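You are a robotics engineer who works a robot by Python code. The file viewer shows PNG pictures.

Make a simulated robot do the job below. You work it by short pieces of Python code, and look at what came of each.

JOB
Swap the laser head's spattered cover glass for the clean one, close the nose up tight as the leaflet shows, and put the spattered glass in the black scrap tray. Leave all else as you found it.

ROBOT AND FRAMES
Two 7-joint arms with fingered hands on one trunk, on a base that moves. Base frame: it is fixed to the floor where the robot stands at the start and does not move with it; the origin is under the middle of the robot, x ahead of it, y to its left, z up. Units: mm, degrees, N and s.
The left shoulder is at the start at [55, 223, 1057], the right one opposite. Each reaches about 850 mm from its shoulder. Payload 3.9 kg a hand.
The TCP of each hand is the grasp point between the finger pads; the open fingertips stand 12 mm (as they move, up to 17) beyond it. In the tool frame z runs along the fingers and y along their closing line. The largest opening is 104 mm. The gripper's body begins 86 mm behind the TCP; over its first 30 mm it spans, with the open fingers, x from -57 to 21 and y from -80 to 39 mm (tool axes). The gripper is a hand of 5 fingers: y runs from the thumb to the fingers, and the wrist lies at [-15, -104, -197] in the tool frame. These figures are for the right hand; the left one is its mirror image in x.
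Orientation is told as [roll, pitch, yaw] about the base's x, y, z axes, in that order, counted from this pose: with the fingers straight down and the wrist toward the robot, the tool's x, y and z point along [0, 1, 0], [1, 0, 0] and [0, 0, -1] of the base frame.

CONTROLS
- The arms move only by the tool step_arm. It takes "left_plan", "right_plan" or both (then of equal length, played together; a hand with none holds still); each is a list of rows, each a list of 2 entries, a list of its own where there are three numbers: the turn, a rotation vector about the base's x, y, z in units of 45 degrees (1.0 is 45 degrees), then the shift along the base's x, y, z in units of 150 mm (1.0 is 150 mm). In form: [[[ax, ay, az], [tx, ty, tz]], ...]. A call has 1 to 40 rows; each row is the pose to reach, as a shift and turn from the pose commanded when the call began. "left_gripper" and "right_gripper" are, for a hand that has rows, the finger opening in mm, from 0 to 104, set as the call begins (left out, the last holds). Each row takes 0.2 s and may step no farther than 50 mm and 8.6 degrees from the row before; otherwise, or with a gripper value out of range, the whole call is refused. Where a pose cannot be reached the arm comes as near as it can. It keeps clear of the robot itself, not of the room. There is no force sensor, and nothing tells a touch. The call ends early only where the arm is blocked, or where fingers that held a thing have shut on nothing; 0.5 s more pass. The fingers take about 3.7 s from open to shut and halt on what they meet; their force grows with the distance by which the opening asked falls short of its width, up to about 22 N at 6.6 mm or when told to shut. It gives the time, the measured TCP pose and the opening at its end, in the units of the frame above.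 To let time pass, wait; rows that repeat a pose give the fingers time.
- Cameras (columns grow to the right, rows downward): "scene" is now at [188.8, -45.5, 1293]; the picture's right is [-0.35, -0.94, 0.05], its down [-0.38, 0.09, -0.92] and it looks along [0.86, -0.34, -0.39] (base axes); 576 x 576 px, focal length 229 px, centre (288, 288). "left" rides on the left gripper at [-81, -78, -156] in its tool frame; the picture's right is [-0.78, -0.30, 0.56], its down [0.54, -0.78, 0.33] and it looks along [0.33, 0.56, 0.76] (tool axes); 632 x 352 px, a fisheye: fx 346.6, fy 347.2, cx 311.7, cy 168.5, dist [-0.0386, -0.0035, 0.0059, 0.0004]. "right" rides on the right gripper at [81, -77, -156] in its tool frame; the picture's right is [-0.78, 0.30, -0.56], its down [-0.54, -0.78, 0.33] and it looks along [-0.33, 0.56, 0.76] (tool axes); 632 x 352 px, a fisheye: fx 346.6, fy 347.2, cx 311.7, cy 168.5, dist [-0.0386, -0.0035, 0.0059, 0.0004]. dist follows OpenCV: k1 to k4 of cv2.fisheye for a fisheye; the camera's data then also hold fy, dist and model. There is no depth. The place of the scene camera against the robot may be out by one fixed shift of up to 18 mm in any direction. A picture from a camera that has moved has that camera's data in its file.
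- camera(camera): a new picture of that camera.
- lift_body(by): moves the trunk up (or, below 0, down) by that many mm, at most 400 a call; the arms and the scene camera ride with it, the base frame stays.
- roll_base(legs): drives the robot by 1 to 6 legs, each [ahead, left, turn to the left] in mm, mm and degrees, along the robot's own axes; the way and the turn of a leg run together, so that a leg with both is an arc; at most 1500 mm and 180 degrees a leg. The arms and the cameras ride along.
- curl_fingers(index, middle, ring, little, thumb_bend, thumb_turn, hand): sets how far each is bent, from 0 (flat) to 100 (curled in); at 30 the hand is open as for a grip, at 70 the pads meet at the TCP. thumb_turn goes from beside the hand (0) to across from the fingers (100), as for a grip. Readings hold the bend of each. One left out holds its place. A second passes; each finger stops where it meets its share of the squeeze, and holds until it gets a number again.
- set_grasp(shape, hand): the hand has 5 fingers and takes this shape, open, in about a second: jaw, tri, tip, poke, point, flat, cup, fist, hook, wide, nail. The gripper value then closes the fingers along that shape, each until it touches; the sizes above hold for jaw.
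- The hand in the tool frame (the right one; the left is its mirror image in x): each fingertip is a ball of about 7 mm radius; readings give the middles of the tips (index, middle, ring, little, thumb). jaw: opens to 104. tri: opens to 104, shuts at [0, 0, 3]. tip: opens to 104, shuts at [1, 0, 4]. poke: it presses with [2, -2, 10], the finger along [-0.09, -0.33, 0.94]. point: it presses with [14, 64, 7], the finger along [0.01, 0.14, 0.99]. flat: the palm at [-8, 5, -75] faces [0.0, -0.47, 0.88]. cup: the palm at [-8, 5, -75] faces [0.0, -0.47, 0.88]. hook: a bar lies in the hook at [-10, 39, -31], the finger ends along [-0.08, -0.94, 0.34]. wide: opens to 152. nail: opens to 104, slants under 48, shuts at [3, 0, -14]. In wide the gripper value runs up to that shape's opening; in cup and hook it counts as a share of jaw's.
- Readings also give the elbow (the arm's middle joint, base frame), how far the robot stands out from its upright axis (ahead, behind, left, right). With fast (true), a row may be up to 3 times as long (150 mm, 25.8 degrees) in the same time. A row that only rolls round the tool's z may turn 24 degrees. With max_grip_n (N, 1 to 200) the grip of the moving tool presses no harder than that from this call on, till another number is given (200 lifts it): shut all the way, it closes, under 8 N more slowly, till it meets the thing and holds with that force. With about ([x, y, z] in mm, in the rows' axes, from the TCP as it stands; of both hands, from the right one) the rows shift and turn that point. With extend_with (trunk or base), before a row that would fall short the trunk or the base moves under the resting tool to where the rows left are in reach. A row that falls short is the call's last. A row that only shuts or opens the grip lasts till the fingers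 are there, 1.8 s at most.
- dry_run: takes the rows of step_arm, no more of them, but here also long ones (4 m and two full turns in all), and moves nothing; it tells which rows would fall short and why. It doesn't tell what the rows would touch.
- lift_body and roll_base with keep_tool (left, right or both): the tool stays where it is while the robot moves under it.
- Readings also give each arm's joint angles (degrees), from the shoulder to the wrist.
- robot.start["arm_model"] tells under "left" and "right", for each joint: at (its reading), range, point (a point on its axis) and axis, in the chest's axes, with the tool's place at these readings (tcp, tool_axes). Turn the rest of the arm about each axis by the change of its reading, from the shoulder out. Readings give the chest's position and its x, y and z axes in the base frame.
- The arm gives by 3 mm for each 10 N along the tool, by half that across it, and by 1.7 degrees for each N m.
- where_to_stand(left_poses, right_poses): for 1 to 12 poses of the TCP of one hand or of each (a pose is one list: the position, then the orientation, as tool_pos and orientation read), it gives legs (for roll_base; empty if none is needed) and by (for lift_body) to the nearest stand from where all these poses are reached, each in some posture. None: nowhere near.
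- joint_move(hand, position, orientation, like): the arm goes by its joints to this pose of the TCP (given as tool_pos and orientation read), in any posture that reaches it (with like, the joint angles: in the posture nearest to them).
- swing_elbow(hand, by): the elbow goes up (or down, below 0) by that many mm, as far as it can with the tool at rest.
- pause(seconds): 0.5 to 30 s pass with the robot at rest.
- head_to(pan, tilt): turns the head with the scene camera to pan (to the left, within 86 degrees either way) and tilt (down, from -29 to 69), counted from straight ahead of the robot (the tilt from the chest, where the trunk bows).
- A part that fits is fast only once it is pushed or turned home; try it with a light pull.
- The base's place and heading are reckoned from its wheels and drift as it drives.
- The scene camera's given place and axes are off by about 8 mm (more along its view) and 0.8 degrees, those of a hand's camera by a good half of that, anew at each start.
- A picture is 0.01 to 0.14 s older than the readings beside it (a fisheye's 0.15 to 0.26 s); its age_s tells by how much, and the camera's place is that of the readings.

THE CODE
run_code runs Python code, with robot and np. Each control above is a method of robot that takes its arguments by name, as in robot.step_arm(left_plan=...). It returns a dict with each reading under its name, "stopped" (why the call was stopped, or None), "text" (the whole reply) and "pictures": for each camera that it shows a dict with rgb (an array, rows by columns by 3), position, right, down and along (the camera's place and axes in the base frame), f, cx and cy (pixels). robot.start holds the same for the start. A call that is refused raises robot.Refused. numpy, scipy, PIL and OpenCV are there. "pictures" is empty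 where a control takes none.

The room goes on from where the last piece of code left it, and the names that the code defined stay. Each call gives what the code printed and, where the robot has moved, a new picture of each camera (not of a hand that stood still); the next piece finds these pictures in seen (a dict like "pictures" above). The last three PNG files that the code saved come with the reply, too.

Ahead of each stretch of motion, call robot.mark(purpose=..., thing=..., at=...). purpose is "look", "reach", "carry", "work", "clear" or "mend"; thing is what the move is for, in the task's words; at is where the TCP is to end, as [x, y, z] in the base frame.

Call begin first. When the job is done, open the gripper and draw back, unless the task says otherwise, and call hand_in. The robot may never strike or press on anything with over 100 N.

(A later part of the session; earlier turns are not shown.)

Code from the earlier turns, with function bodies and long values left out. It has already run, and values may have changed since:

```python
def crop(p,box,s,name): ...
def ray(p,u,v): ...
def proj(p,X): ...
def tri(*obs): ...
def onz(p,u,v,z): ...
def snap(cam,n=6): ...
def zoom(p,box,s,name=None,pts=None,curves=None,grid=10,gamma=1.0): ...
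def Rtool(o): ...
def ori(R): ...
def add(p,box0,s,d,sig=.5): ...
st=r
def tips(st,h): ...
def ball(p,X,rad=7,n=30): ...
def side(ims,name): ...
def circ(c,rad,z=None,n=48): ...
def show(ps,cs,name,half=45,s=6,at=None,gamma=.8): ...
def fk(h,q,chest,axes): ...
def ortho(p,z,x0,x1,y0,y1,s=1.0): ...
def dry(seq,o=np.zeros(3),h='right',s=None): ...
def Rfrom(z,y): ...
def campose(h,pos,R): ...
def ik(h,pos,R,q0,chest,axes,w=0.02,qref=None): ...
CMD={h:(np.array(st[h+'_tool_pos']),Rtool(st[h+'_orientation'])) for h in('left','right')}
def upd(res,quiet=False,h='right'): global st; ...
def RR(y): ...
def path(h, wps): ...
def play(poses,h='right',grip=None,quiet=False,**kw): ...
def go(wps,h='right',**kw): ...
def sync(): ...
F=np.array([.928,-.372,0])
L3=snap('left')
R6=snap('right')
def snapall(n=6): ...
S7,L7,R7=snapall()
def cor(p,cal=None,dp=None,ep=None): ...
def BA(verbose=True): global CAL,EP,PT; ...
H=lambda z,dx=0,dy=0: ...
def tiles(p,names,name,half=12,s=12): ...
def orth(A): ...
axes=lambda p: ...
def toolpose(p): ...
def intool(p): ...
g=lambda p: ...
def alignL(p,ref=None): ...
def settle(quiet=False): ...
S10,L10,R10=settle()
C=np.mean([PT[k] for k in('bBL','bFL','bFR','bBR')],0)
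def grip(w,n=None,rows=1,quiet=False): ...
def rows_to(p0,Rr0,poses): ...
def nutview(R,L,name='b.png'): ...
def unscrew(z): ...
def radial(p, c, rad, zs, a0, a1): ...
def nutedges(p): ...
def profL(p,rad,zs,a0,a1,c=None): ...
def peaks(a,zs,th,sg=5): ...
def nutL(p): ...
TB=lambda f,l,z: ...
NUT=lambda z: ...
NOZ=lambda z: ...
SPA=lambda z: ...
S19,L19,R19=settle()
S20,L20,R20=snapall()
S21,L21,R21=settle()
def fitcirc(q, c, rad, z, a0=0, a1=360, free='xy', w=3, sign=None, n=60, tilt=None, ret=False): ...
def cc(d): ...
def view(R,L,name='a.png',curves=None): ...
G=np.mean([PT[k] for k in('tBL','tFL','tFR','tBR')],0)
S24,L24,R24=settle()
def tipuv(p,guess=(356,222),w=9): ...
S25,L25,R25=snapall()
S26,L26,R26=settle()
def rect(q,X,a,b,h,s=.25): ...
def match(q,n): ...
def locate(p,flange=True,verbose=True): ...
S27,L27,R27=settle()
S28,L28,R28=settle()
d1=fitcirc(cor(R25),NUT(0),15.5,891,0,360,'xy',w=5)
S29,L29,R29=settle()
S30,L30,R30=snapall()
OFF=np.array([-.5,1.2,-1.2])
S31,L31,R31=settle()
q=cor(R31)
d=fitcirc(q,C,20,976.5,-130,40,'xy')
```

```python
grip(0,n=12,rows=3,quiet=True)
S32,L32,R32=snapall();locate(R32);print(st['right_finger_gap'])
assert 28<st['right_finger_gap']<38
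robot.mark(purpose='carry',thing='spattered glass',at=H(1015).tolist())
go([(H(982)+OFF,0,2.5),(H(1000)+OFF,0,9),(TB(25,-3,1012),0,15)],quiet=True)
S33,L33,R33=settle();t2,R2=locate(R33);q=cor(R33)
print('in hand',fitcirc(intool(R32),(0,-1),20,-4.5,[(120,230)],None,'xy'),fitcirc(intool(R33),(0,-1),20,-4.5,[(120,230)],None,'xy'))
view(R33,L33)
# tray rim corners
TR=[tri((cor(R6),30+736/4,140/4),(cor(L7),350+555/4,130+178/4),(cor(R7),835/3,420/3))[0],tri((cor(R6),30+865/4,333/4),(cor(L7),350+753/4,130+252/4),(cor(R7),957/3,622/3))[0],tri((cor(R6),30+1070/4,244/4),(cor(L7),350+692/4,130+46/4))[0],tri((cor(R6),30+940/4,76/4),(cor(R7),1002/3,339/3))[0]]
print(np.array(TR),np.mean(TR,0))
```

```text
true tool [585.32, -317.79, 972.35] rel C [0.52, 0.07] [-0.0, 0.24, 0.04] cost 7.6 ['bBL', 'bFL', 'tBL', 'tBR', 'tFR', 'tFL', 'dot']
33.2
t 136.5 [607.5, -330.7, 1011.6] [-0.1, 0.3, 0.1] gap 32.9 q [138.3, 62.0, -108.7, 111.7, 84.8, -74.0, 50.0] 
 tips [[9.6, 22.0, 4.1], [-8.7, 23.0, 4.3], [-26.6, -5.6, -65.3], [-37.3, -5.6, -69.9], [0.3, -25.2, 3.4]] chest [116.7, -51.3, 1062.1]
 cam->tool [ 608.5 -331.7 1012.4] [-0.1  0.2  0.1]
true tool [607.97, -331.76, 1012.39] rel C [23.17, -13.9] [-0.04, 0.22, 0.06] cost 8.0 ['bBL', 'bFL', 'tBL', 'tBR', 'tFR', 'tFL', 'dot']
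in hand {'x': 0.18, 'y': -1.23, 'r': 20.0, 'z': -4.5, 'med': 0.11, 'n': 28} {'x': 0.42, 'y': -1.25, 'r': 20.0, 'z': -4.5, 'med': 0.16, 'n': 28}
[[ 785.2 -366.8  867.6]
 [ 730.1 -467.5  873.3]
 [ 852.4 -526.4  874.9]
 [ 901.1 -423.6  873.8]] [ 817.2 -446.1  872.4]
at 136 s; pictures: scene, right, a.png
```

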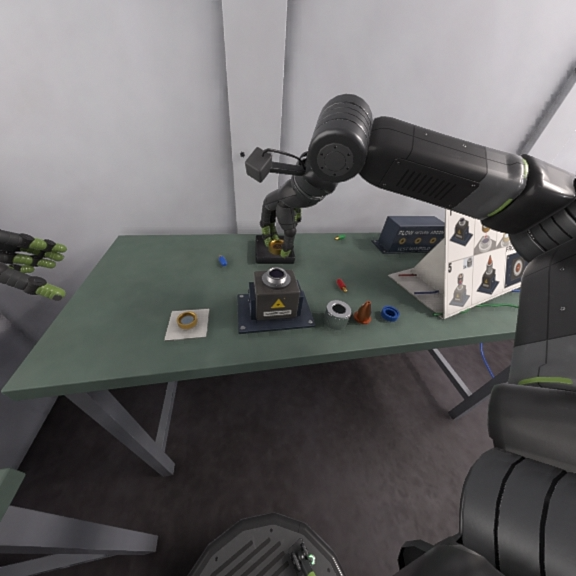

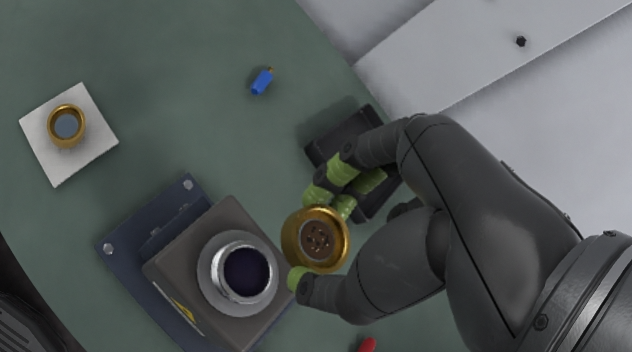

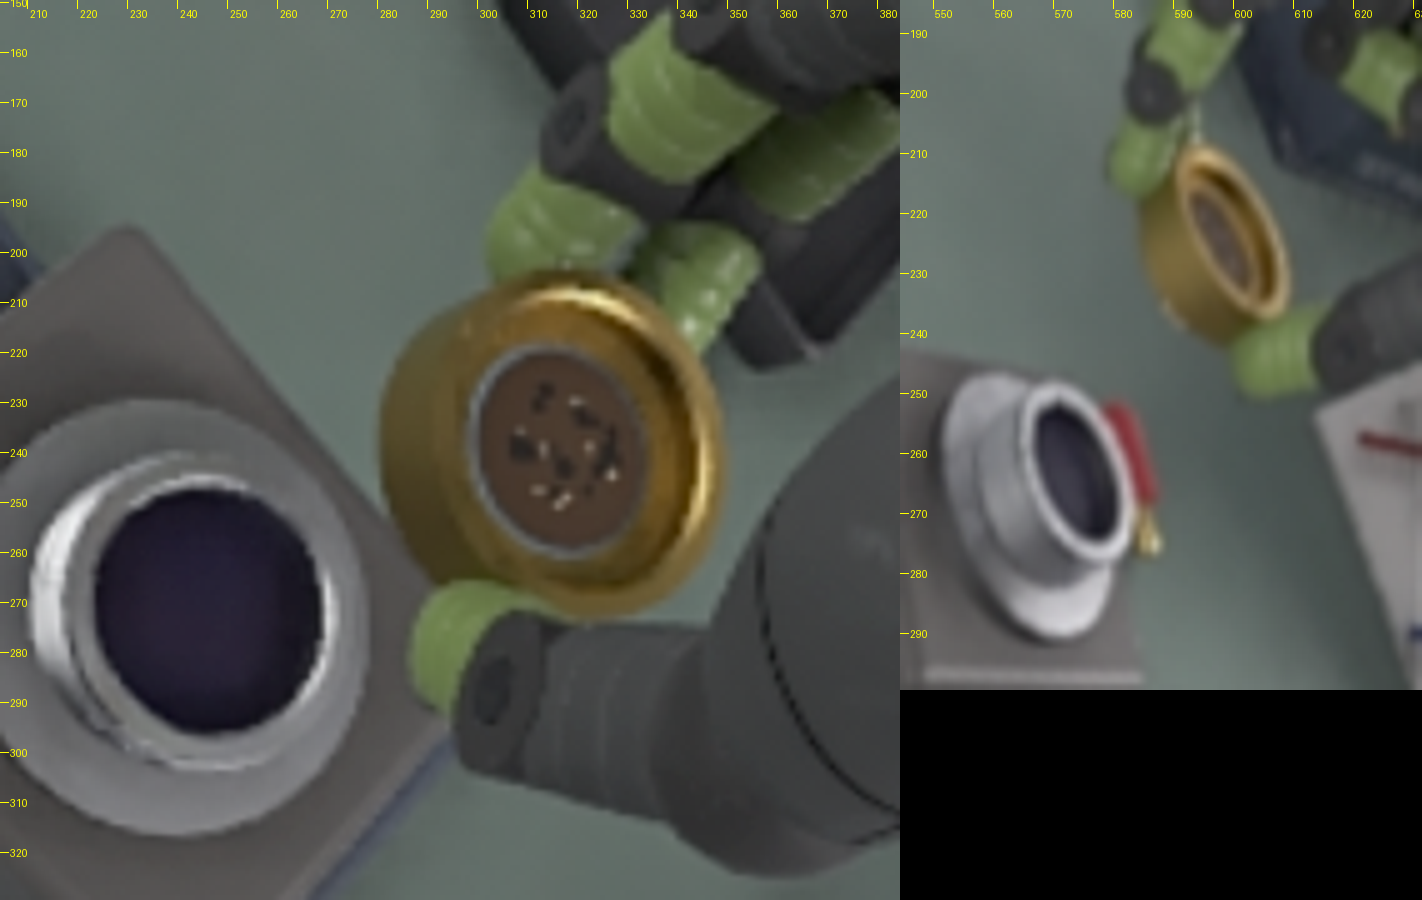

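```python
X,e=tri((cor(R7),435,17),(cor(R33),521,41),(cor(S33),242,154));print('pillar',X,e,X@F)
def emul(poses):
    q=np.array(st['right_joint angles']);out=[]
    for p,R in poses:
        q,e,el=ik('right',p,R,q,st['chest position'],st['chest axes'],qref=q);out.append(np.concatenate([el,[e],q]))
    return np.array(out)
TY=lambda z:np.array([812,-444,z])
wp=[([740,-405,985],-6,30),(TY(925),-12,25),(TY(882),-12,14)]
E=emul(path('right',wp));print(E[::2]);print(TY(0)@F)
q=cor(R33);print('seat',fitcirc(q,C,16,961.5,0,360,'xyr'),fitcirc(q,C,20.5,962.5,-130,40,'xyr'),fitcirc(q,C,30,950.6,0,360,'xyr'))
assert E[:,2].min()>1000 and X@F-TY(0)@F>95
robot.mark(purpose='carry',thing='spattered glass',at=TY(866).tolist())
go(wp,quiet=True)
S34,L34,R34=settle();print(st['right_elbow'])
side([zoom(R34,(150,120,420,352),3,gamma=.6),zoom(L34,(455,110,565,226),6,gamma=.6)],'a.png')
```

```text
pillar [ 771.5 -359.7 1145.4] [20.9, 28.5, 26.5] 849.7659956042463
[[ 297.1 -550.4 1157.     0.   136.4   61.2 -109.5  107.1   83.8  -71.8   47.7]
 [ 316.1 -540.2 1156.     0.   132.7   57.9 -110.4   96.7   83.8  -68.1   42.9]
 [ 339.3 -525.6 1153.8    0.   128.8   53.7 -110.6   84.9   85.1  -64.7   37.6]
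 [ 362.1 -509.9 1147.2    0.   124.5   49.6 -110.7   74.2   86.3  -61.5   33.7]
 [ 382.7 -494.6 1135.9    0.   120.    45.8 -110.8   65.2   87.1  -58.3   31.5]
 [ 405.9 -473.6 1120.8    0.   115.    41.  -110.1   53.9   89.1  -55.6   27.7]
 [ 406.3 -475.5 1112.3    0.   113.2   41.4 -110.7   54.8   88.2  -53.3   29. ]
 [ 407.2 -476.6 1103.6    0.   111.3   41.6 -111.3   55.4   87.3  -51.1   30.2]]
918.7040000000001
seat {'x': 585.38, 'y': -318.55, 'r': 16.45, 'z': 961.5, 'med': 0.23, 'n': 60} {'x': 581.25, 'y': -313.79, 'r': 22.22, 'z': 962.5, 'med': 0.29, 'n': 37} {'x': 584.9, 'y': -317.77, 'r': 29.99, 'z': 950.6, 'med': 0.1, 'n': 60}
Traceback (most recent call last):
  File "code53", line 12, in <module>
    assert E[:,2].min()>1000 and X@F-TY(0)@F>95
           ^^^^^^^^^^^^^^^^^^^^^^^^^^^^^^^^^^^^
AssertionError
at 136 s; pictures: none, as the robot has not moved
```

```python
X,e=tri((cor(R7),465,61),(cor(R33),521,41),(cor(S33),269,155),(cor(L3),545,21));print('pillar',X,e,X@F)
assert max(e)<8 and X@F-TY(0)@F>95
robot.mark(purpose='carry',thing='spattered glass',at=TY(866).tolist())
go(wp,quiet=True)
S34,L34,R34=settle();print(st['right_elbow'])
side([zoom(R34,(150,120,420,352),3,gamma=.6),zoom(L34,(455,110,565,226),6,gamma=.6)],'a.png')
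```

```text
pillar [ 949.7 -494.6 1099.3] [1.5, 1.2, 1.2, 0.9] 1065.3366287745762
t 140.4 [812.9, -445.4, 882.7] [-0.1, 0.1, -12.1] gap 31.4 q [111.0, 42.0, -109.7, 56.1, 85.6, -52.1, 30.9] 
 tips [[9.6, 22.0, 4.1], [-8.7, 23.0, 4.3], [-25.6, -4.2, -64.7], [-37.3, -5.6, -69.9], [0.6, -25.8, 3.2]] chest [118.7, -51.8, 1062.3]
 cam->tool [ 813.2 -444.8  883.6] [ -0.2   0.  -12.1]
[406.0, -479.5, 1100.6]
at 140 s; pictures: scene, right, a.png
```

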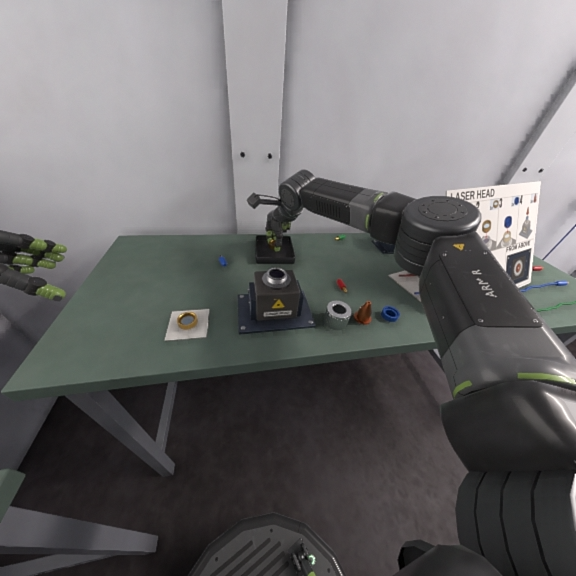

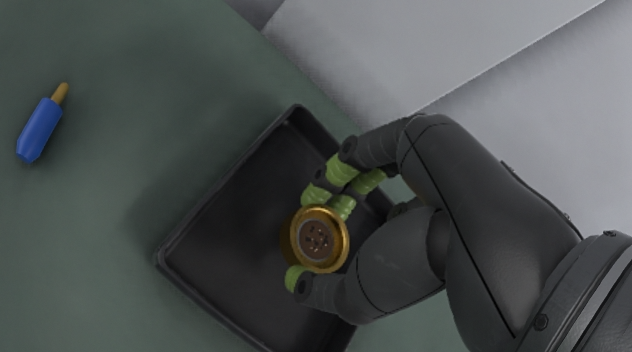

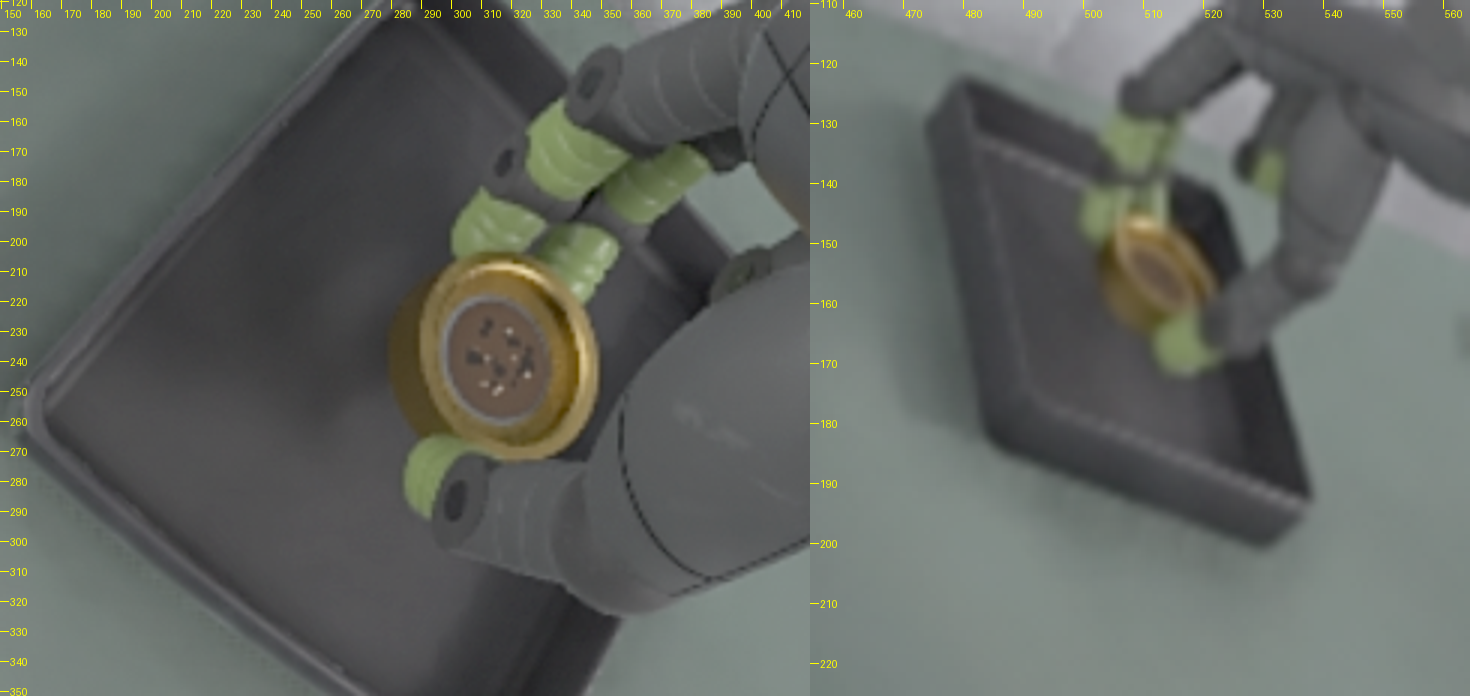

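```python
go([(TY(865.5),-12,4)])
robot.mark(purpose='clear',thing='spattered glass',at=TY(920).tolist())
grip(56)
S35,L35,R35=snapall()
print('released',fitcirc(intool(R35),(0,-1),20,-4.5,[(60,230)],None,'yz'))
for p in(R10,R21,R26,R31,R33):
    q=cor(p);az=np.degrees(np.arctan2(*(q['position']-G)[1::-1]))
    print(round(az),fitcirc(q,G,20,871.5,az+95,az+265,'xy'),fitcirc(q,G,20,857.5,az-80,az+80,'xy'),fitcirc(q,G,12,866.5,0,360,'xyr'))
q=cor(L7);az=np.degrees(np.arctan2(*(q['position']-G)[1::-1]))
print('L',fitcirc(q,G,20,871.5,az+95,az+265,'xy'),fitcirc(q,G,20,857.5,az-80,az+80,'xy'),fitcirc(q,G,12,866.5,0,360,'xyr'))
print('old glass disc',fitcirc(cor(R31),(584.35,-317.75),12,971,0,360,'zr'))
zoom(R35,(150,120,420,352),3,'a.png',gamma=.6)
```

```text
t 141.7 [812.8, -443.7, 867.7] [-0.1, 0.0, -12.0] gap 31.4 q [109.8, 41.7, -111.5, 56.0, 86.0, -49.6, 31.7] 
 tips [[9.6, 22.0, 4.1], [-8.7, 23.0, 4.3], [-25.6, -4.2, -64.7], [-37.3, -5.6, -69.9], [0.6, -25.8, 3.2]] chest [117.2, -51.0, 1063.4]
 err [0.8 0.3 2.2] [-0.1  0.  -0. ]
t 143.3 [812.6, -443.9, 867.3] [-0.1, 0.0, -12.0] gap 57.3 q [109.8, 41.7, -111.5, 56.1, 86.0, -49.7, 31.7] 
 tips [[8.5, 34.6, 3.5], [-9.5, 35.3, 4.9], [-24.6, -6.7, -56.1], [-37.1, -7.9, -63.1], [-0.1, -35.9, 3.2]] chest [117.2, -51.0, 1063.3]
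 err [0.6 0.1 1.8] [-0.1  0.  -0. ]
released {'x': 0.0, 'y': -1.2, 'r': 20.0, 'z': -3.93, 'med': 0.19, 'n': 43}
-141 {'x': 632.24, 'y': -137.31, 'r': 20.0, 'z': 871.5, 'med': 0.31, 'n': 51} {'x': 636.91, 'y': -133.41, 'r': 20.0, 'z': 857.5, 'med': 0.11, 'n': 57} {'x': 634.79, 'y': -134.98, 'r': 12.31, 'z': 866.5, 'med': 0.21, 'n': 56}
-143 {'x': 634.03, 'y': -136.66, 'r': 20.0, 'z': 871.5, 'med': 0.31, 'n': 51} {'x': 637.11, 'y': -132.12, 'r': 20.0, 'z': 857.5, 'med': 0.27, 'n': 58} {'x': 635.85, 'y': -132.8, 'r': 12.31, 'z': 866.5, 'med': 0.09, 'n': 58}
-143 {'x': 635.65, 'y': -134.42, 'r': 20.0, 'z': 871.5, 'med': 0.11, 'n': 60} {'x': 636.76, 'y': -133.6, 'r': 20.0, 'z': 857.5, 'med': 0.21, 'n': 58} {'x': 635.59, 'y': -134.41, 'r': 12.26, 'z': 866.5, 'med': 0.1, 'n': 54}
-143 {'x': 635.64, 'y': -134.47, 'r': 20.0, 'z': 871.5, 'med': 0.11, 'n': 60} {'x': 636.71, 'y': -133.44, 'r': 20.0, 'z': 857.5, 'med': 0.25, 'n': 57} {'x': 635.42, 'y': -134.6, 'r': 12.22, 'z': 866.5, 'med': 0.1, 'n': 50}
-134 {'x': 635.84, 'y': -134.34, 'r': 20.0, 'z': 871.5, 'med': 0.07, 'n': 50} {'x': 636.74, 'y': -134.44, 'r': 20.0, 'z': 857.5, 'med': 0.35, 'n': 57} {'x': 635.78, 'y': -134.41, 'r': 12.26, 'z': 866.5, 'med': 0.09, 'n': 60}
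L {'x': 634.97, 'y': -128.59, 'r': 20.0, 'z': 871.5, 'med': 0.24, 'n': 38} {'x': 636.23, 'y': -134.78, 'r': 20.0, 'z': 857.5, 'med': 0.11, 'n': 60} {'x': 635.82, 'y': -132.73, 'r': 12.43, 'z': 866.5, 'med': 0.1, 'n': 60}
old glass disc {'x': 584.35, 'y': -317.75, 'r': 11.89, 'z': 972.7, 'med': 0.34, 'n': 52}
at 143 s; pictures: scene, right, a.png
```

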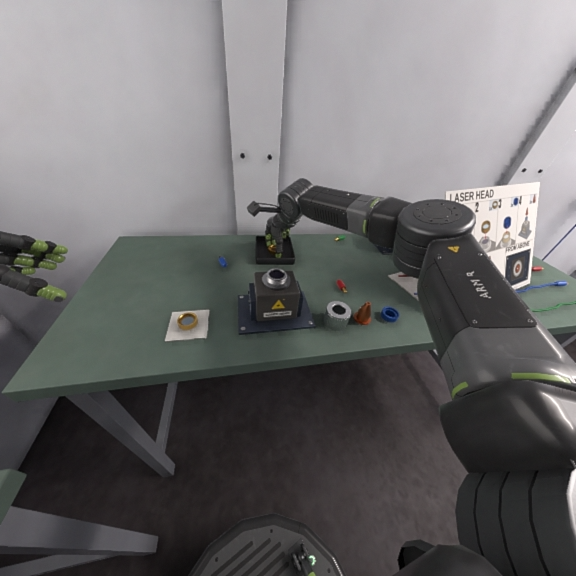

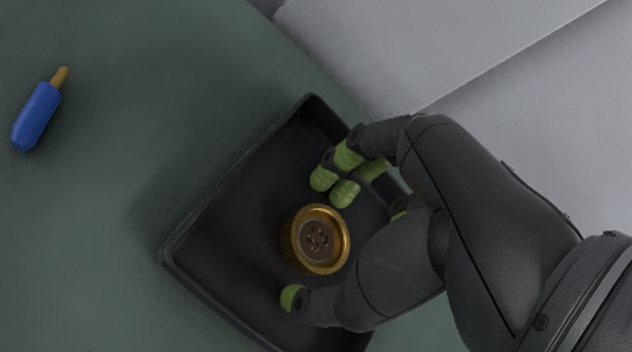

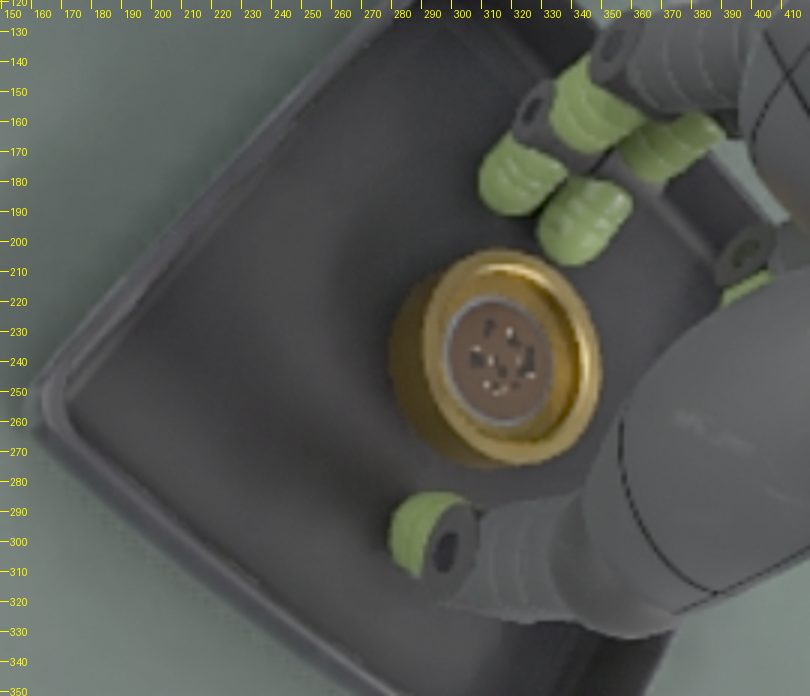

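```python
GL=lambda z:np.array([636.3,-134.0,z])
wp=[(TY(900),-12,16),([795,-405,950],-9,30),([750,-290,965],-2,40),([670,-170,935],7,35),(GL(905),10,22),(GL(867),10,11)]
E=emul(path('right',wp));print(E[:,2].min(),E[-1])
assert E[:,2].min()>1020
robot.mark(purpose='reach',thing='clean glass',at=GL(867).tolist())
go(wp,grip=60,quiet=True)
S36,L36,R36=settle();t2,R2=locate(R36,False);q=cor(R36)
d=fitcirc(q,GL(0),20,871,-120,50,'xy');print(d,fitcirc(q,GL(0),20,871,-120,50,'xyz'))
print('in tool',fitcirc(intool(R36),(0,0),20,-4.3,[(60,230)],None,'xy'))
side([zoom(R36,(205,150,385,330),5,gamma=.8,curves=[proj(q,cc(d))]),zoom(L36,(360,220,480,345),5,gamma=.8)],'a.png')
```

```text
1101.6709446303807 [ 425.1 -437.2 1145.1    0.   118.6   33.3 -112.7  109.9   64.1  -60.    76.8]
t 148.7 [636.4, -132.7, 867.3] [-0.3, 0.2, 9.8] gap 61.1 q [119.4, 32.6, -113.2, 109.9, 64.6, -60.1, 77.4] 
 tips [[8.0, 36.7, 4.3], [-8.8, 37.5, 4.1], [-25.1, -7.0, -55.4], [-36.0, -7.8, -62.1], [-0.2, -37.9, 3.1]] chest [116.4, -50.5, 1061.6]
 cam->tool [ 635.6 -133.8  868.5] [-0.2  0.1  9.8]
true tool [637.59, -134.57, 867.43] rel C [52.79, 183.29] [-0.21, 0.12, 9.81] cost 8.0 ['bBL', 'tBL', 'tFL']
{'x': 635.58, 'y': -133.48, 'r': 20.0, 'z': 871.0, 'med': 0.2, 'n': 58} {'x': 637.09, 'y': -134.7, 'r': 20.0, 'z': 868.96, 'med': 0.2, 'n': 59}
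in tool {'x': 2.02, 'y': -2.13, 'r': 20.0, 'z': -4.3, 'med': 0.24, 'n': 42}
at 149 s; pictures: scene, right, a.png
```

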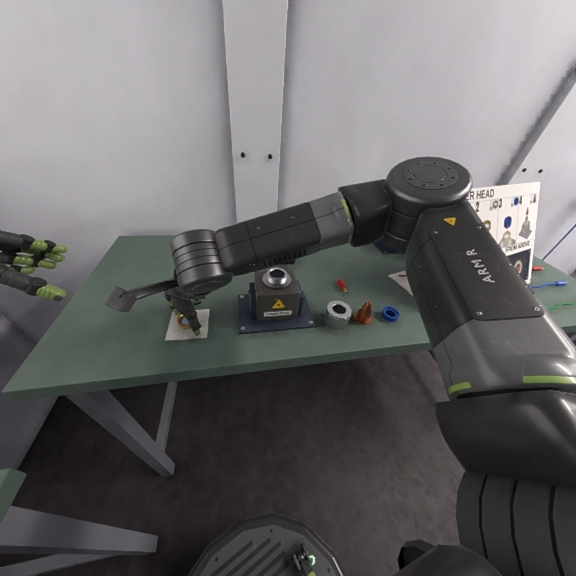

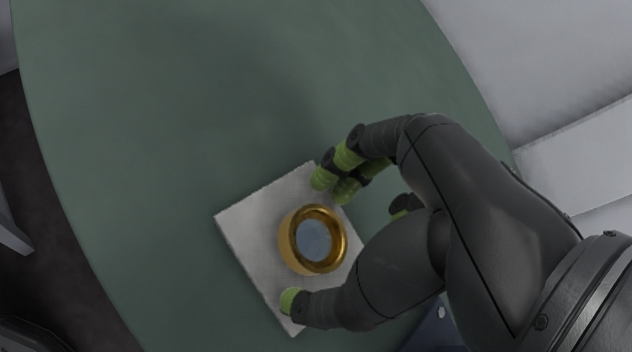

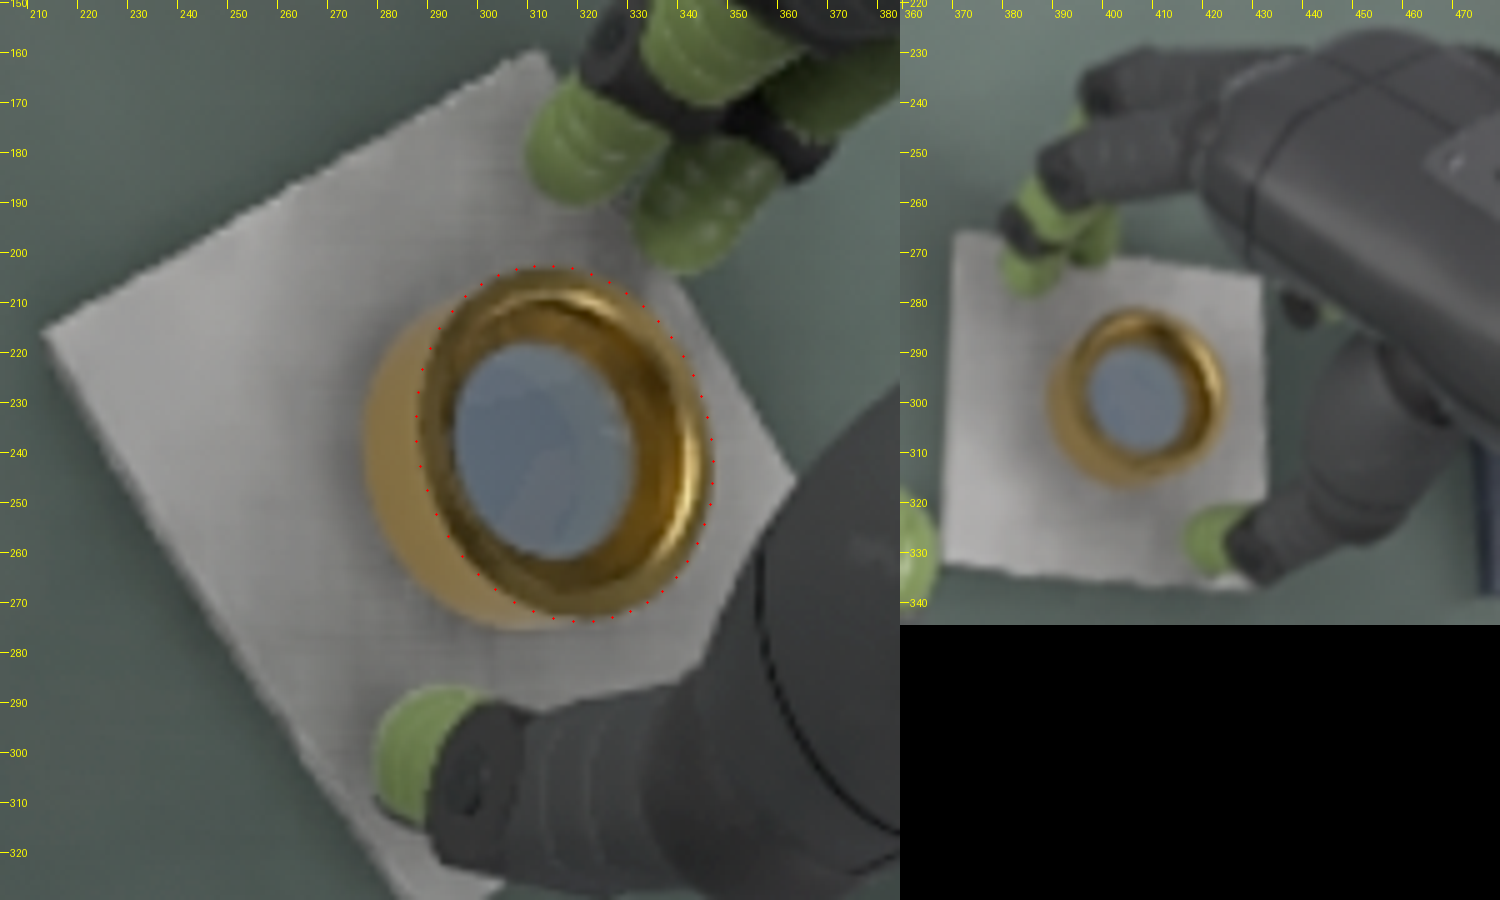

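```python
gp=GL(865.6)+[-.5,.5,0]
go([(gp,10)]*4,grip=0,max_grip_n=12,quiet=True)
S37,L37,R37=settle()
def ringpose(p,z=-4.3):
    q=intool(p);a=fitcirc(q,(0,-1),20,z,[(110,235)],None,'xy');b=fitcirc(q,(a['x'],a['y']),20,z+14,-65,30,'xy')
    print(' top',a,'\n bottom',b);return a,b
ringpose(R32);ringpose(R37)
print('disc old',fitcirc(intool(R32),(0,-1),12.4,.7,0,360,'xyr',w=1.5),'new',fitcirc(intool(R37),(0,-1),12.4,.7,0,360,'xyr'))
side([zoom(R32,(255,180,385,300),5,gamma=.8),zoom(R37,(255,180,385,300),5,gamma=.8)],'a.png')
```

```text
t 151.1 [635.5, -135.1, 866.3] [-0.3, 0.2, 9.7] gap 33.2 q [119.2, 32.6, -113.3, 109.8, 64.5, -60.1, 77.4] 
 tips [[8.8, 22.2, 4.1], [-8.3, 22.3, 3.7], [-25.4, -5.7, -63.0], [-36.2, -7.4, -69.1], [0.1, -25.4, 3.2]] chest [116.1, -50.4, 1061.6]
 cam->tool [ 636.5 -134.7  865.3] [-0.2  0.1  9.8]
 top {'x': 0.03, 'y': -1.18, 'r': 20.0, 'z': -4.3, 'med': 0.23, 'n': 32} 
 bottom {'x': 0.16, 'y': -0.9, 'r': 20.0, 'z': 9.7, 'med': 0.21, 'n': 53}
 top {'x': 0.85, 'y': -1.58, 'r': 20.0, 'z': -4.3, 'med': 0.1, 'n': 32} 
 bottom {'x': -0.19, 'y': -0.52, 'r': 20.0, 'z': 9.7, 'med': 0.1, 'n': 60}
disc old {'x': -0.78, 'y': -1.16, 'r': 11.9, 'z': 0.7, 'med': 0.38, 'n': 55} new {'x': 0.72, 'y': -1.61, 'r': 12.38, 'z': 0.7, 'med': 0.19, 'n': 60}
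at 151 s; pictures: scene, right, a.png
```

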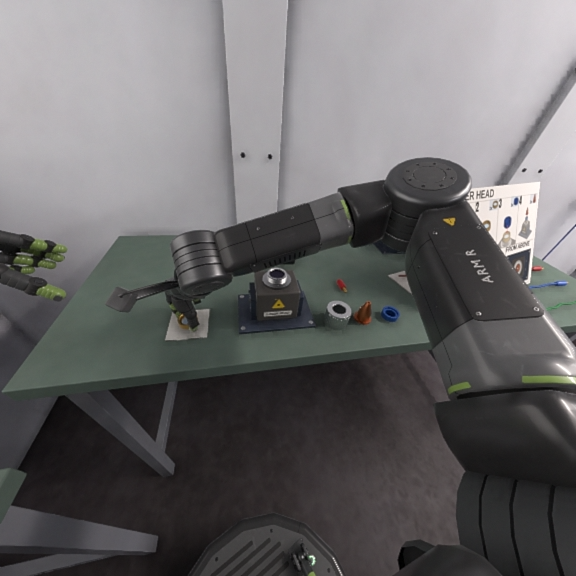

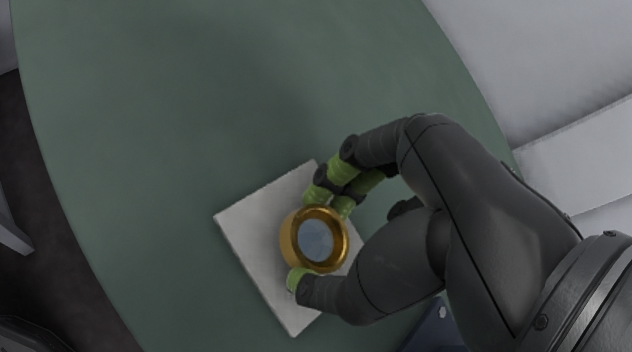

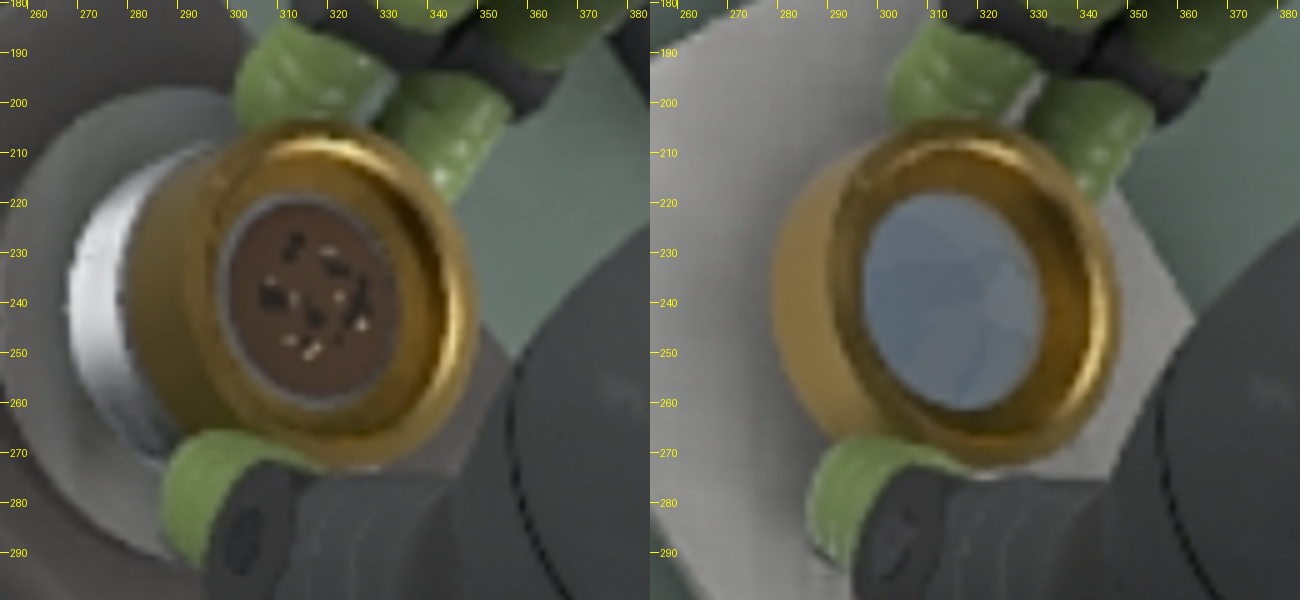

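```python
robot.mark(purpose='carry',thing='clean glass',at=H(972).tolist())
OFF=np.array([0,0,-1.])
go([(gp+[0,0,14],10,7),(gp+[0,0,55],10,20),([622,-180,990],7,32),([596,-280,1008],2,32),(H(1000,.8,0)+OFF,0,20),(H(980.5,.8,0)+OFF,0,7)],quiet=True)
S38,L38,R38=settle();t2,R2=locate(R38)
a,b=ringpose(R38);print('ring centre rel C',t2+R2@[(a['x']+b['x'])/2,(a['y']+b['y'])/2,9.7]-[C[0],C[1],0])
view(R38,L38)
```

```text
t 156.4 [586.5, -318.5, 978.8] [-0.2, 0.2, -0.1] gap 33.2 q [136.5, 64.0, -110.2, 119.3, 80.1, -72.8, 56.7] 
 tips [[8.8, 22.2, 4.1], [-8.3, 22.3, 3.7], [-25.3, -4.6, -65.0], [-36.6, -5.9, -70.1], [0.1, -25.4, 3.2]] chest [116.4, -51.6, 1062.6]
 cam->tool [ 586.  -319.2  980.6] [-0.3  0.1 -0.1]
true tool [586.92, -319.08, 980.6] rel C [2.12, -1.23] [-0.22, 0.11, -0.16] cost 7.0 ['bBL', 'bFL', 'tBL', 'tBR', 'tFR', 'tFL', 'dot']
 top {'x': 0.79, 'y': -1.57, 'r': 20.0, 'z': -4.3, 'med': 0.16, 'n': 30} 
 bottom {'x': -0.01, 'y': -0.6, 'r': 20.0, 'z': 9.7, 'med': 0.31, 'n': 53}
ring centre rel C [  1.   -0.9 970.9]
at 156 s; pictures: scene, right, a.png
```

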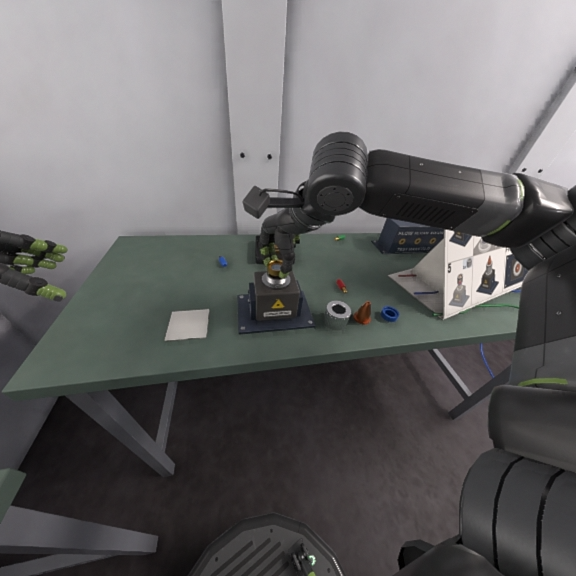

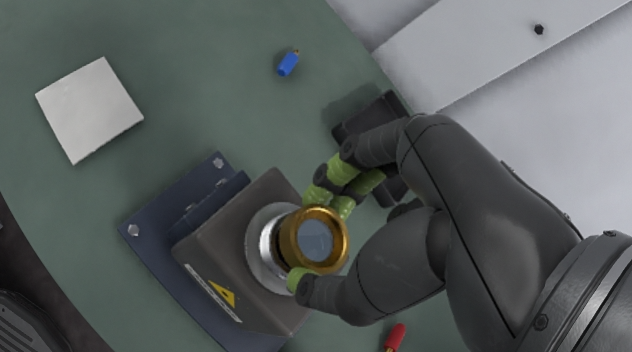

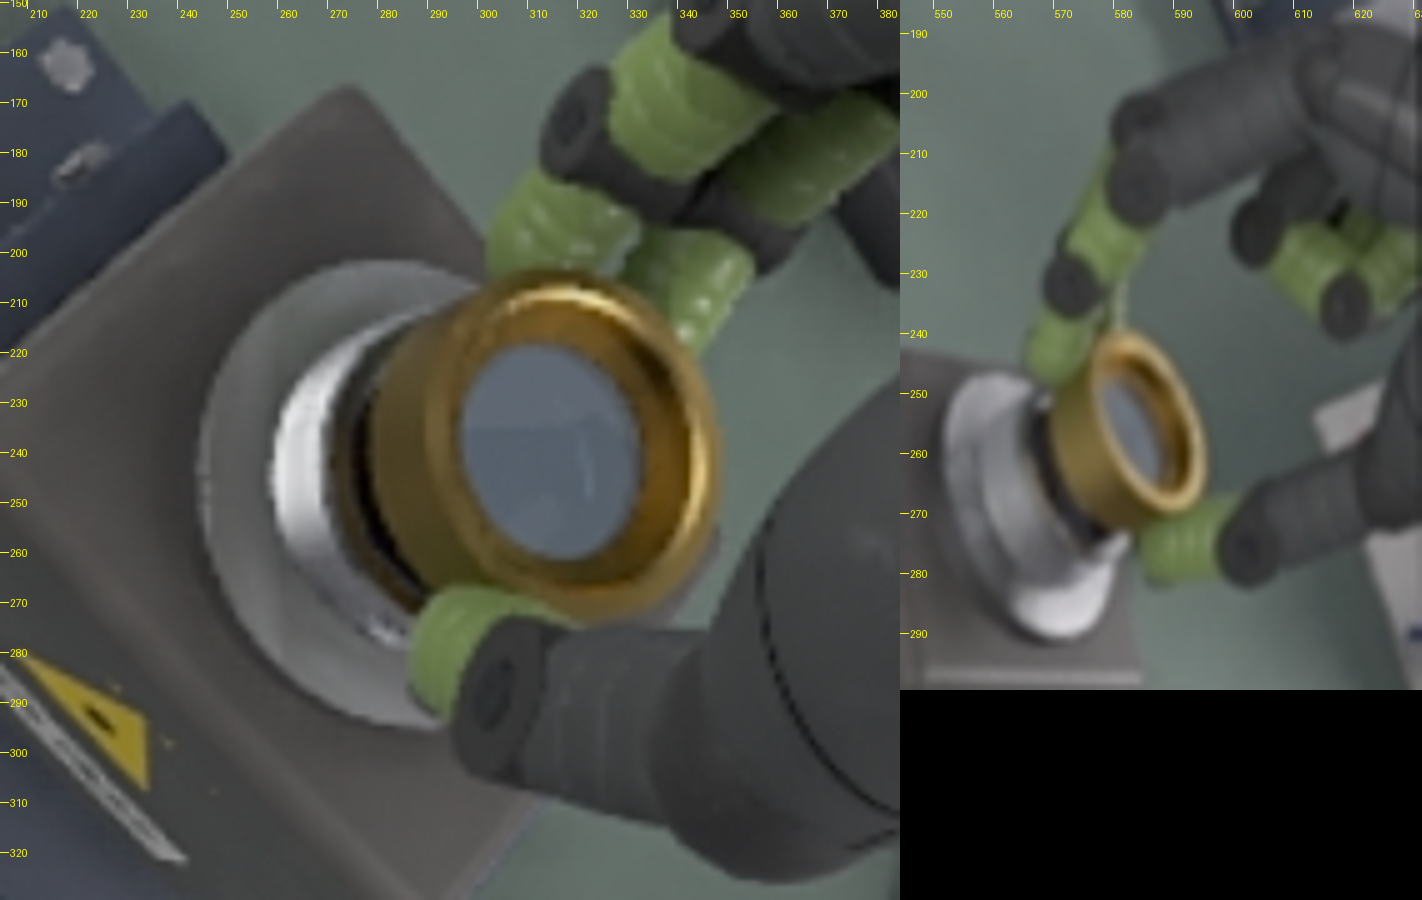

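```python
p_=CMD['right'][0]+[-1.0,.9,0]
go([(p_+[0,0,-1.5],0),(p_+[0,0,-9.8],0,1.7)],quiet=True)
S39,L39,R39=settle();t2,R2=locate(R39)
a,b=ringpose(R39);print('ring centre rel C',t2+R2@[(a['x']+b['x'])/2,(a['y']+b['y'])/2,9.7]-[C[0],C[1],0])
view(R39,L39)
side([zoom(alignL(p),(545,225,605,300),10,gamma=.8) for p in(L32,L39)],'b.png')
```

```text
t 158.2 [585.8, -316.4, 971.0] [-0.1, 0.1, -0.2] gap 31.9 q [135.6, 64.4, -110.5, 120.4, 78.7, -72.2, 57.7] 
 tips [[8.8, 22.2, 4.1], [-9.1, 22.0, 4.2], [-26.1, -4.7, -64.4], [-36.6, -5.9, -70.1], [0.7, -26.2, 2.9]] chest [116.8, -51.5, 1062.6]
 cam->tool [ 584.4 -318.3  971.5] [-0.2 -0.1 -0.3]
true tool [585.93, -318.13, 972.01] rel C [1.13, -0.27] [-0.12, -0.04, -0.24] cost 9.1 ['bBL', 'bFL', 'tBL', 'tBR', 'tFR', 'tFL']
 top {'x': 0.8, 'y': -1.48, 'r': 20.0, 'z': -4.3, 'med': 0.12, 'n': 32} 
 bottom {'x': 0.34, 'y': -1.03, 'r': 20.0, 'z': 9.7, 'med': 0.19, 'n': 60}
ring centre rel C [ -0.1   0.3 962.3]
at 158 s; pictures: scene, right, a.png, b.png
```

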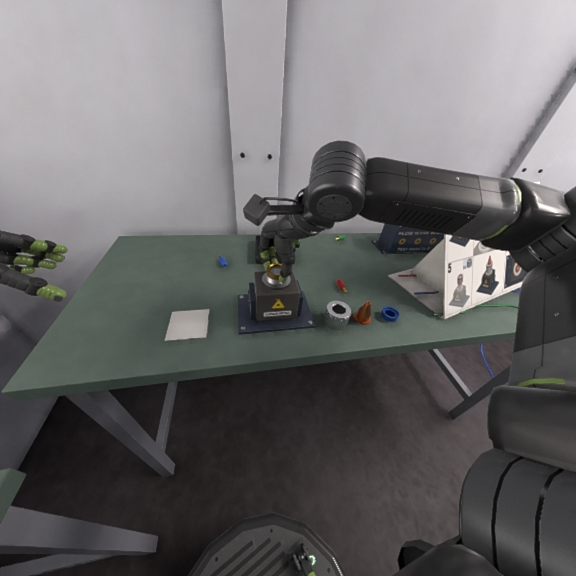

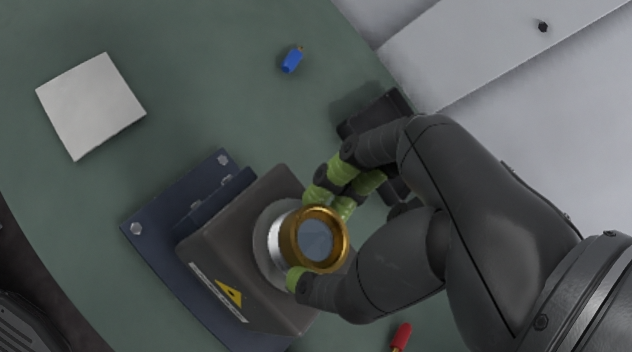

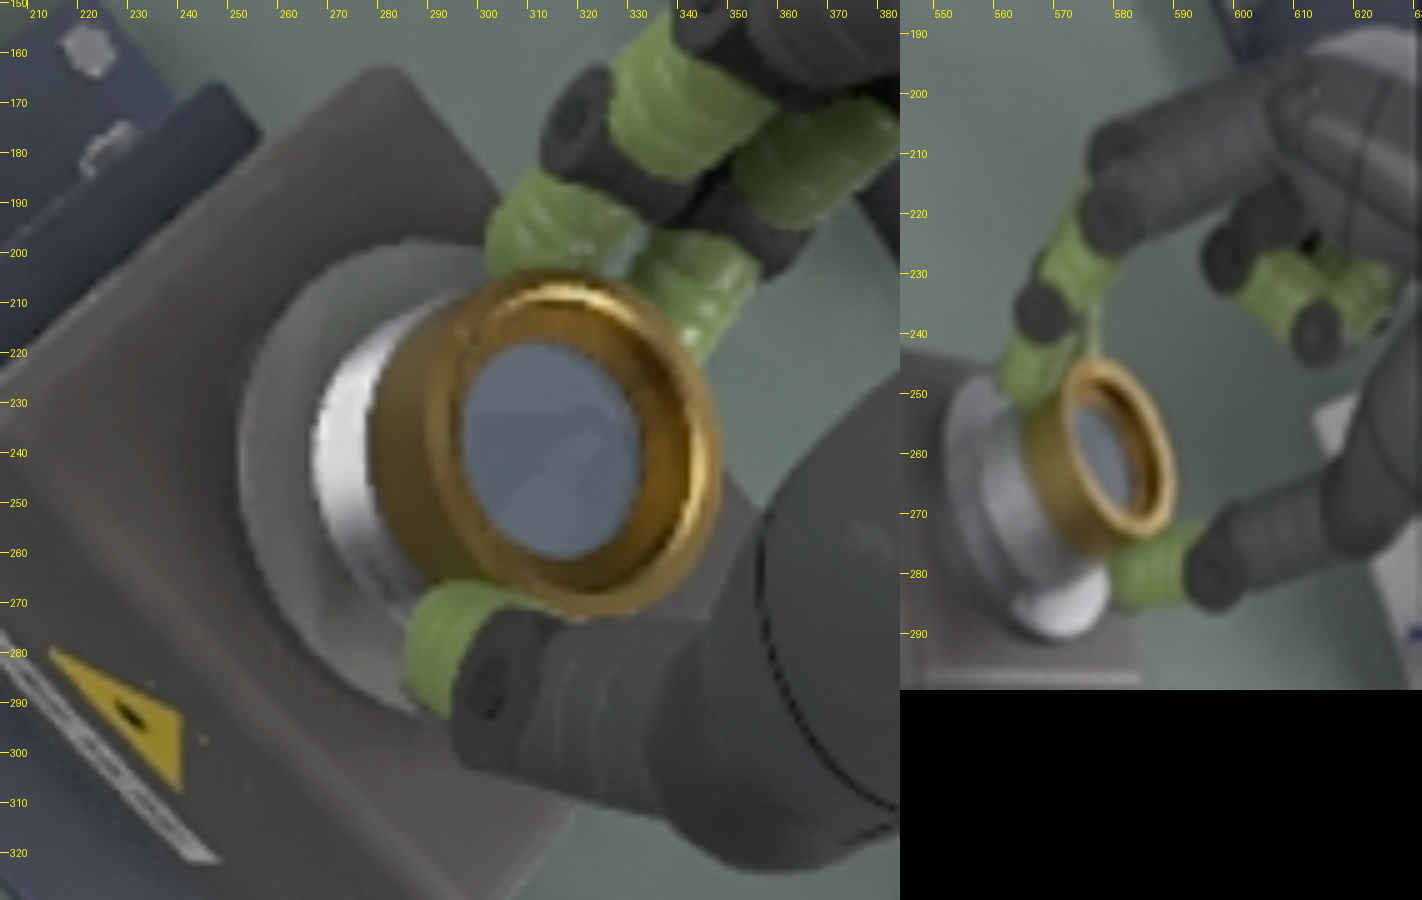

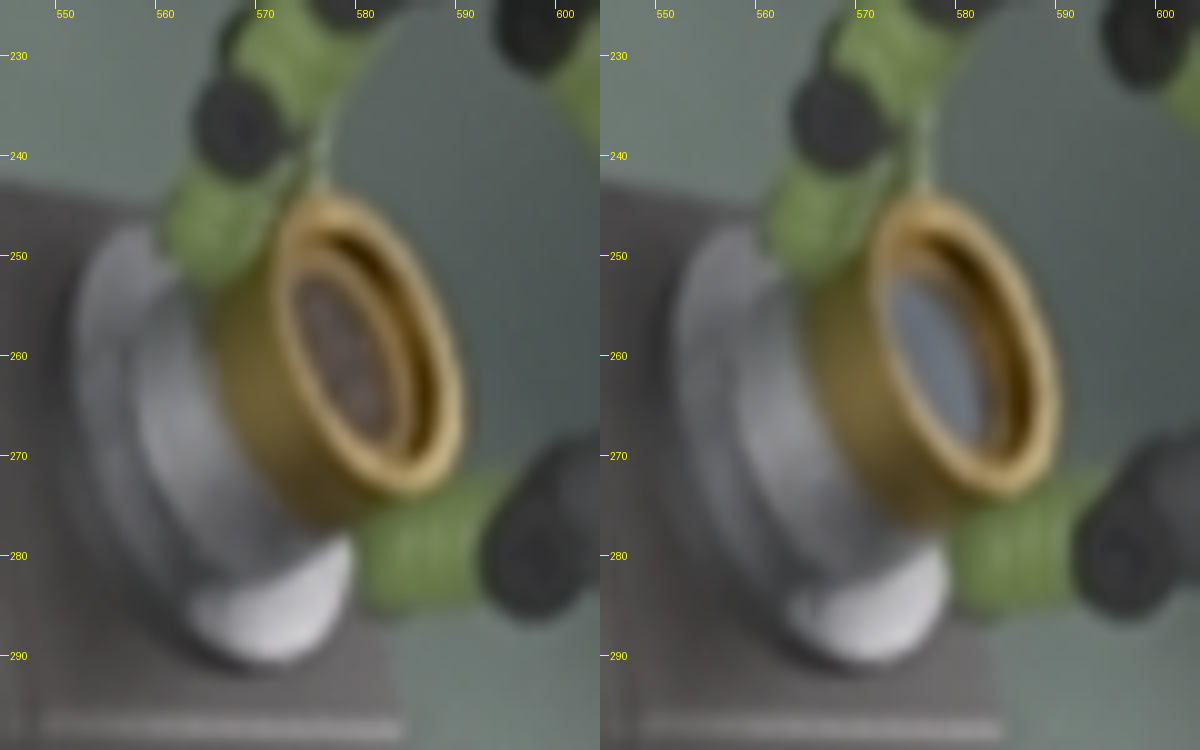

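```python
robot.mark(purpose='clear',thing='clean glass',at=H(1005).tolist())
grip(60,quiet=True)
S40,L40,R40=snapall();locate(R40);q=cor(R40)
dG=fitcirc(q,C,20,976.5,-130,40,'xy');print('new glass top',dG,fitcirc(q,C,20,976.5,-130,40,'z'))
assert abs(dG['x']-C[0])<1.5 and abs(dG['y']-C[1])<1.5
robot.mark(purpose='reach',thing='blue spacer',at=SPA(863).tolist())
sp=lambda z:SPA(z)+[-.6,-.6,0]
go([(H(1003),0,11),(TB(-14,-70,1008),-3,30),(TB(-40,-235,970),-8,38),(sp(925),-10,25),(sp(885),-10,20),(sp(863),-10,8)],quiet=True)
S41,L41,R41=settle()
ringpose(R27);ringpose(R30);ringpose(R41)
side([zoom(R30,(255,170,385,320),5,gamma=.8),zoom(R41,(255,170,385,320),5,gamma=.8)],'a.png')
side([zoom(alignL(p),(545,225,605,300),10,gamma=.8) for p in(L30,L41)],'b.png')
```

```text
true tool [585.53, -318.05, 970.19] rel C [0.73, -0.19] [-0.19, 0.13, -0.17] cost 10.2 ['bBL', 'bFL', 'tBL', 'tBR', 'tFR', 'tFL']
new glass top {'x': 584.14, 'y': -317.41, 'r': 20.0, 'z': 976.5, 'med': 0.11, 'n': 57} {'x': 584.8, 'y': -317.86, 'r': 20.0, 'z': 975.69, 'med': 0.2, 'n': 57}
t 164.8 [439.4, -556.7, 862.4] [0.1, 0.1, -9.8] gap 61.3 q [141.9, 119.5, -115.1, 124.1, 70.3, -76.4, 16.3] 
 tips [[9.1, 36.5, 3.6], [-9.2, 38.5, 3.6], [-25.6, -6.9, -55.2], [-36.8, -8.1, -62.4], [-0.1, -38.9, 3.1]] chest [116.3, -52.8, 1062.0]
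 cam->tool [ 439.5 -557.2  862.1] [ 0.1  0.2 -9.9]
 top {'x': -0.62, 'y': -1.45, 'r': 20.0, 'z': -4.3, 'med': 0.11, 'n': 31} 
 bottom {'x': -0.71, 'y': -1.54, 'r': 20.0, 'z': 9.7, 'med': 0.13, 'n': 57}
 top {'x': 1.01, 'y': 0.16, 'r': 20.0, 'z': -4.3, 'med': 0.34, 'n': 21} 
 bottom {'x': -1.33, 'y': -1.34, 'r': 20.0, 'z': 9.7, 'med': 0.1, 'n': 60}
 top {'x': 1.65, 'y': -2.5, 'r': 20.0, 'z': -4.3, 'med': 0.4, 'n': 27} 
 bottom {'x': 3.18, 'y': -0.57, 'r': 20.0, 'z': 9.7, 'med': 0.41, 'n': 49}
at 165 s; pictures: scene, right, a.png, b.png
```

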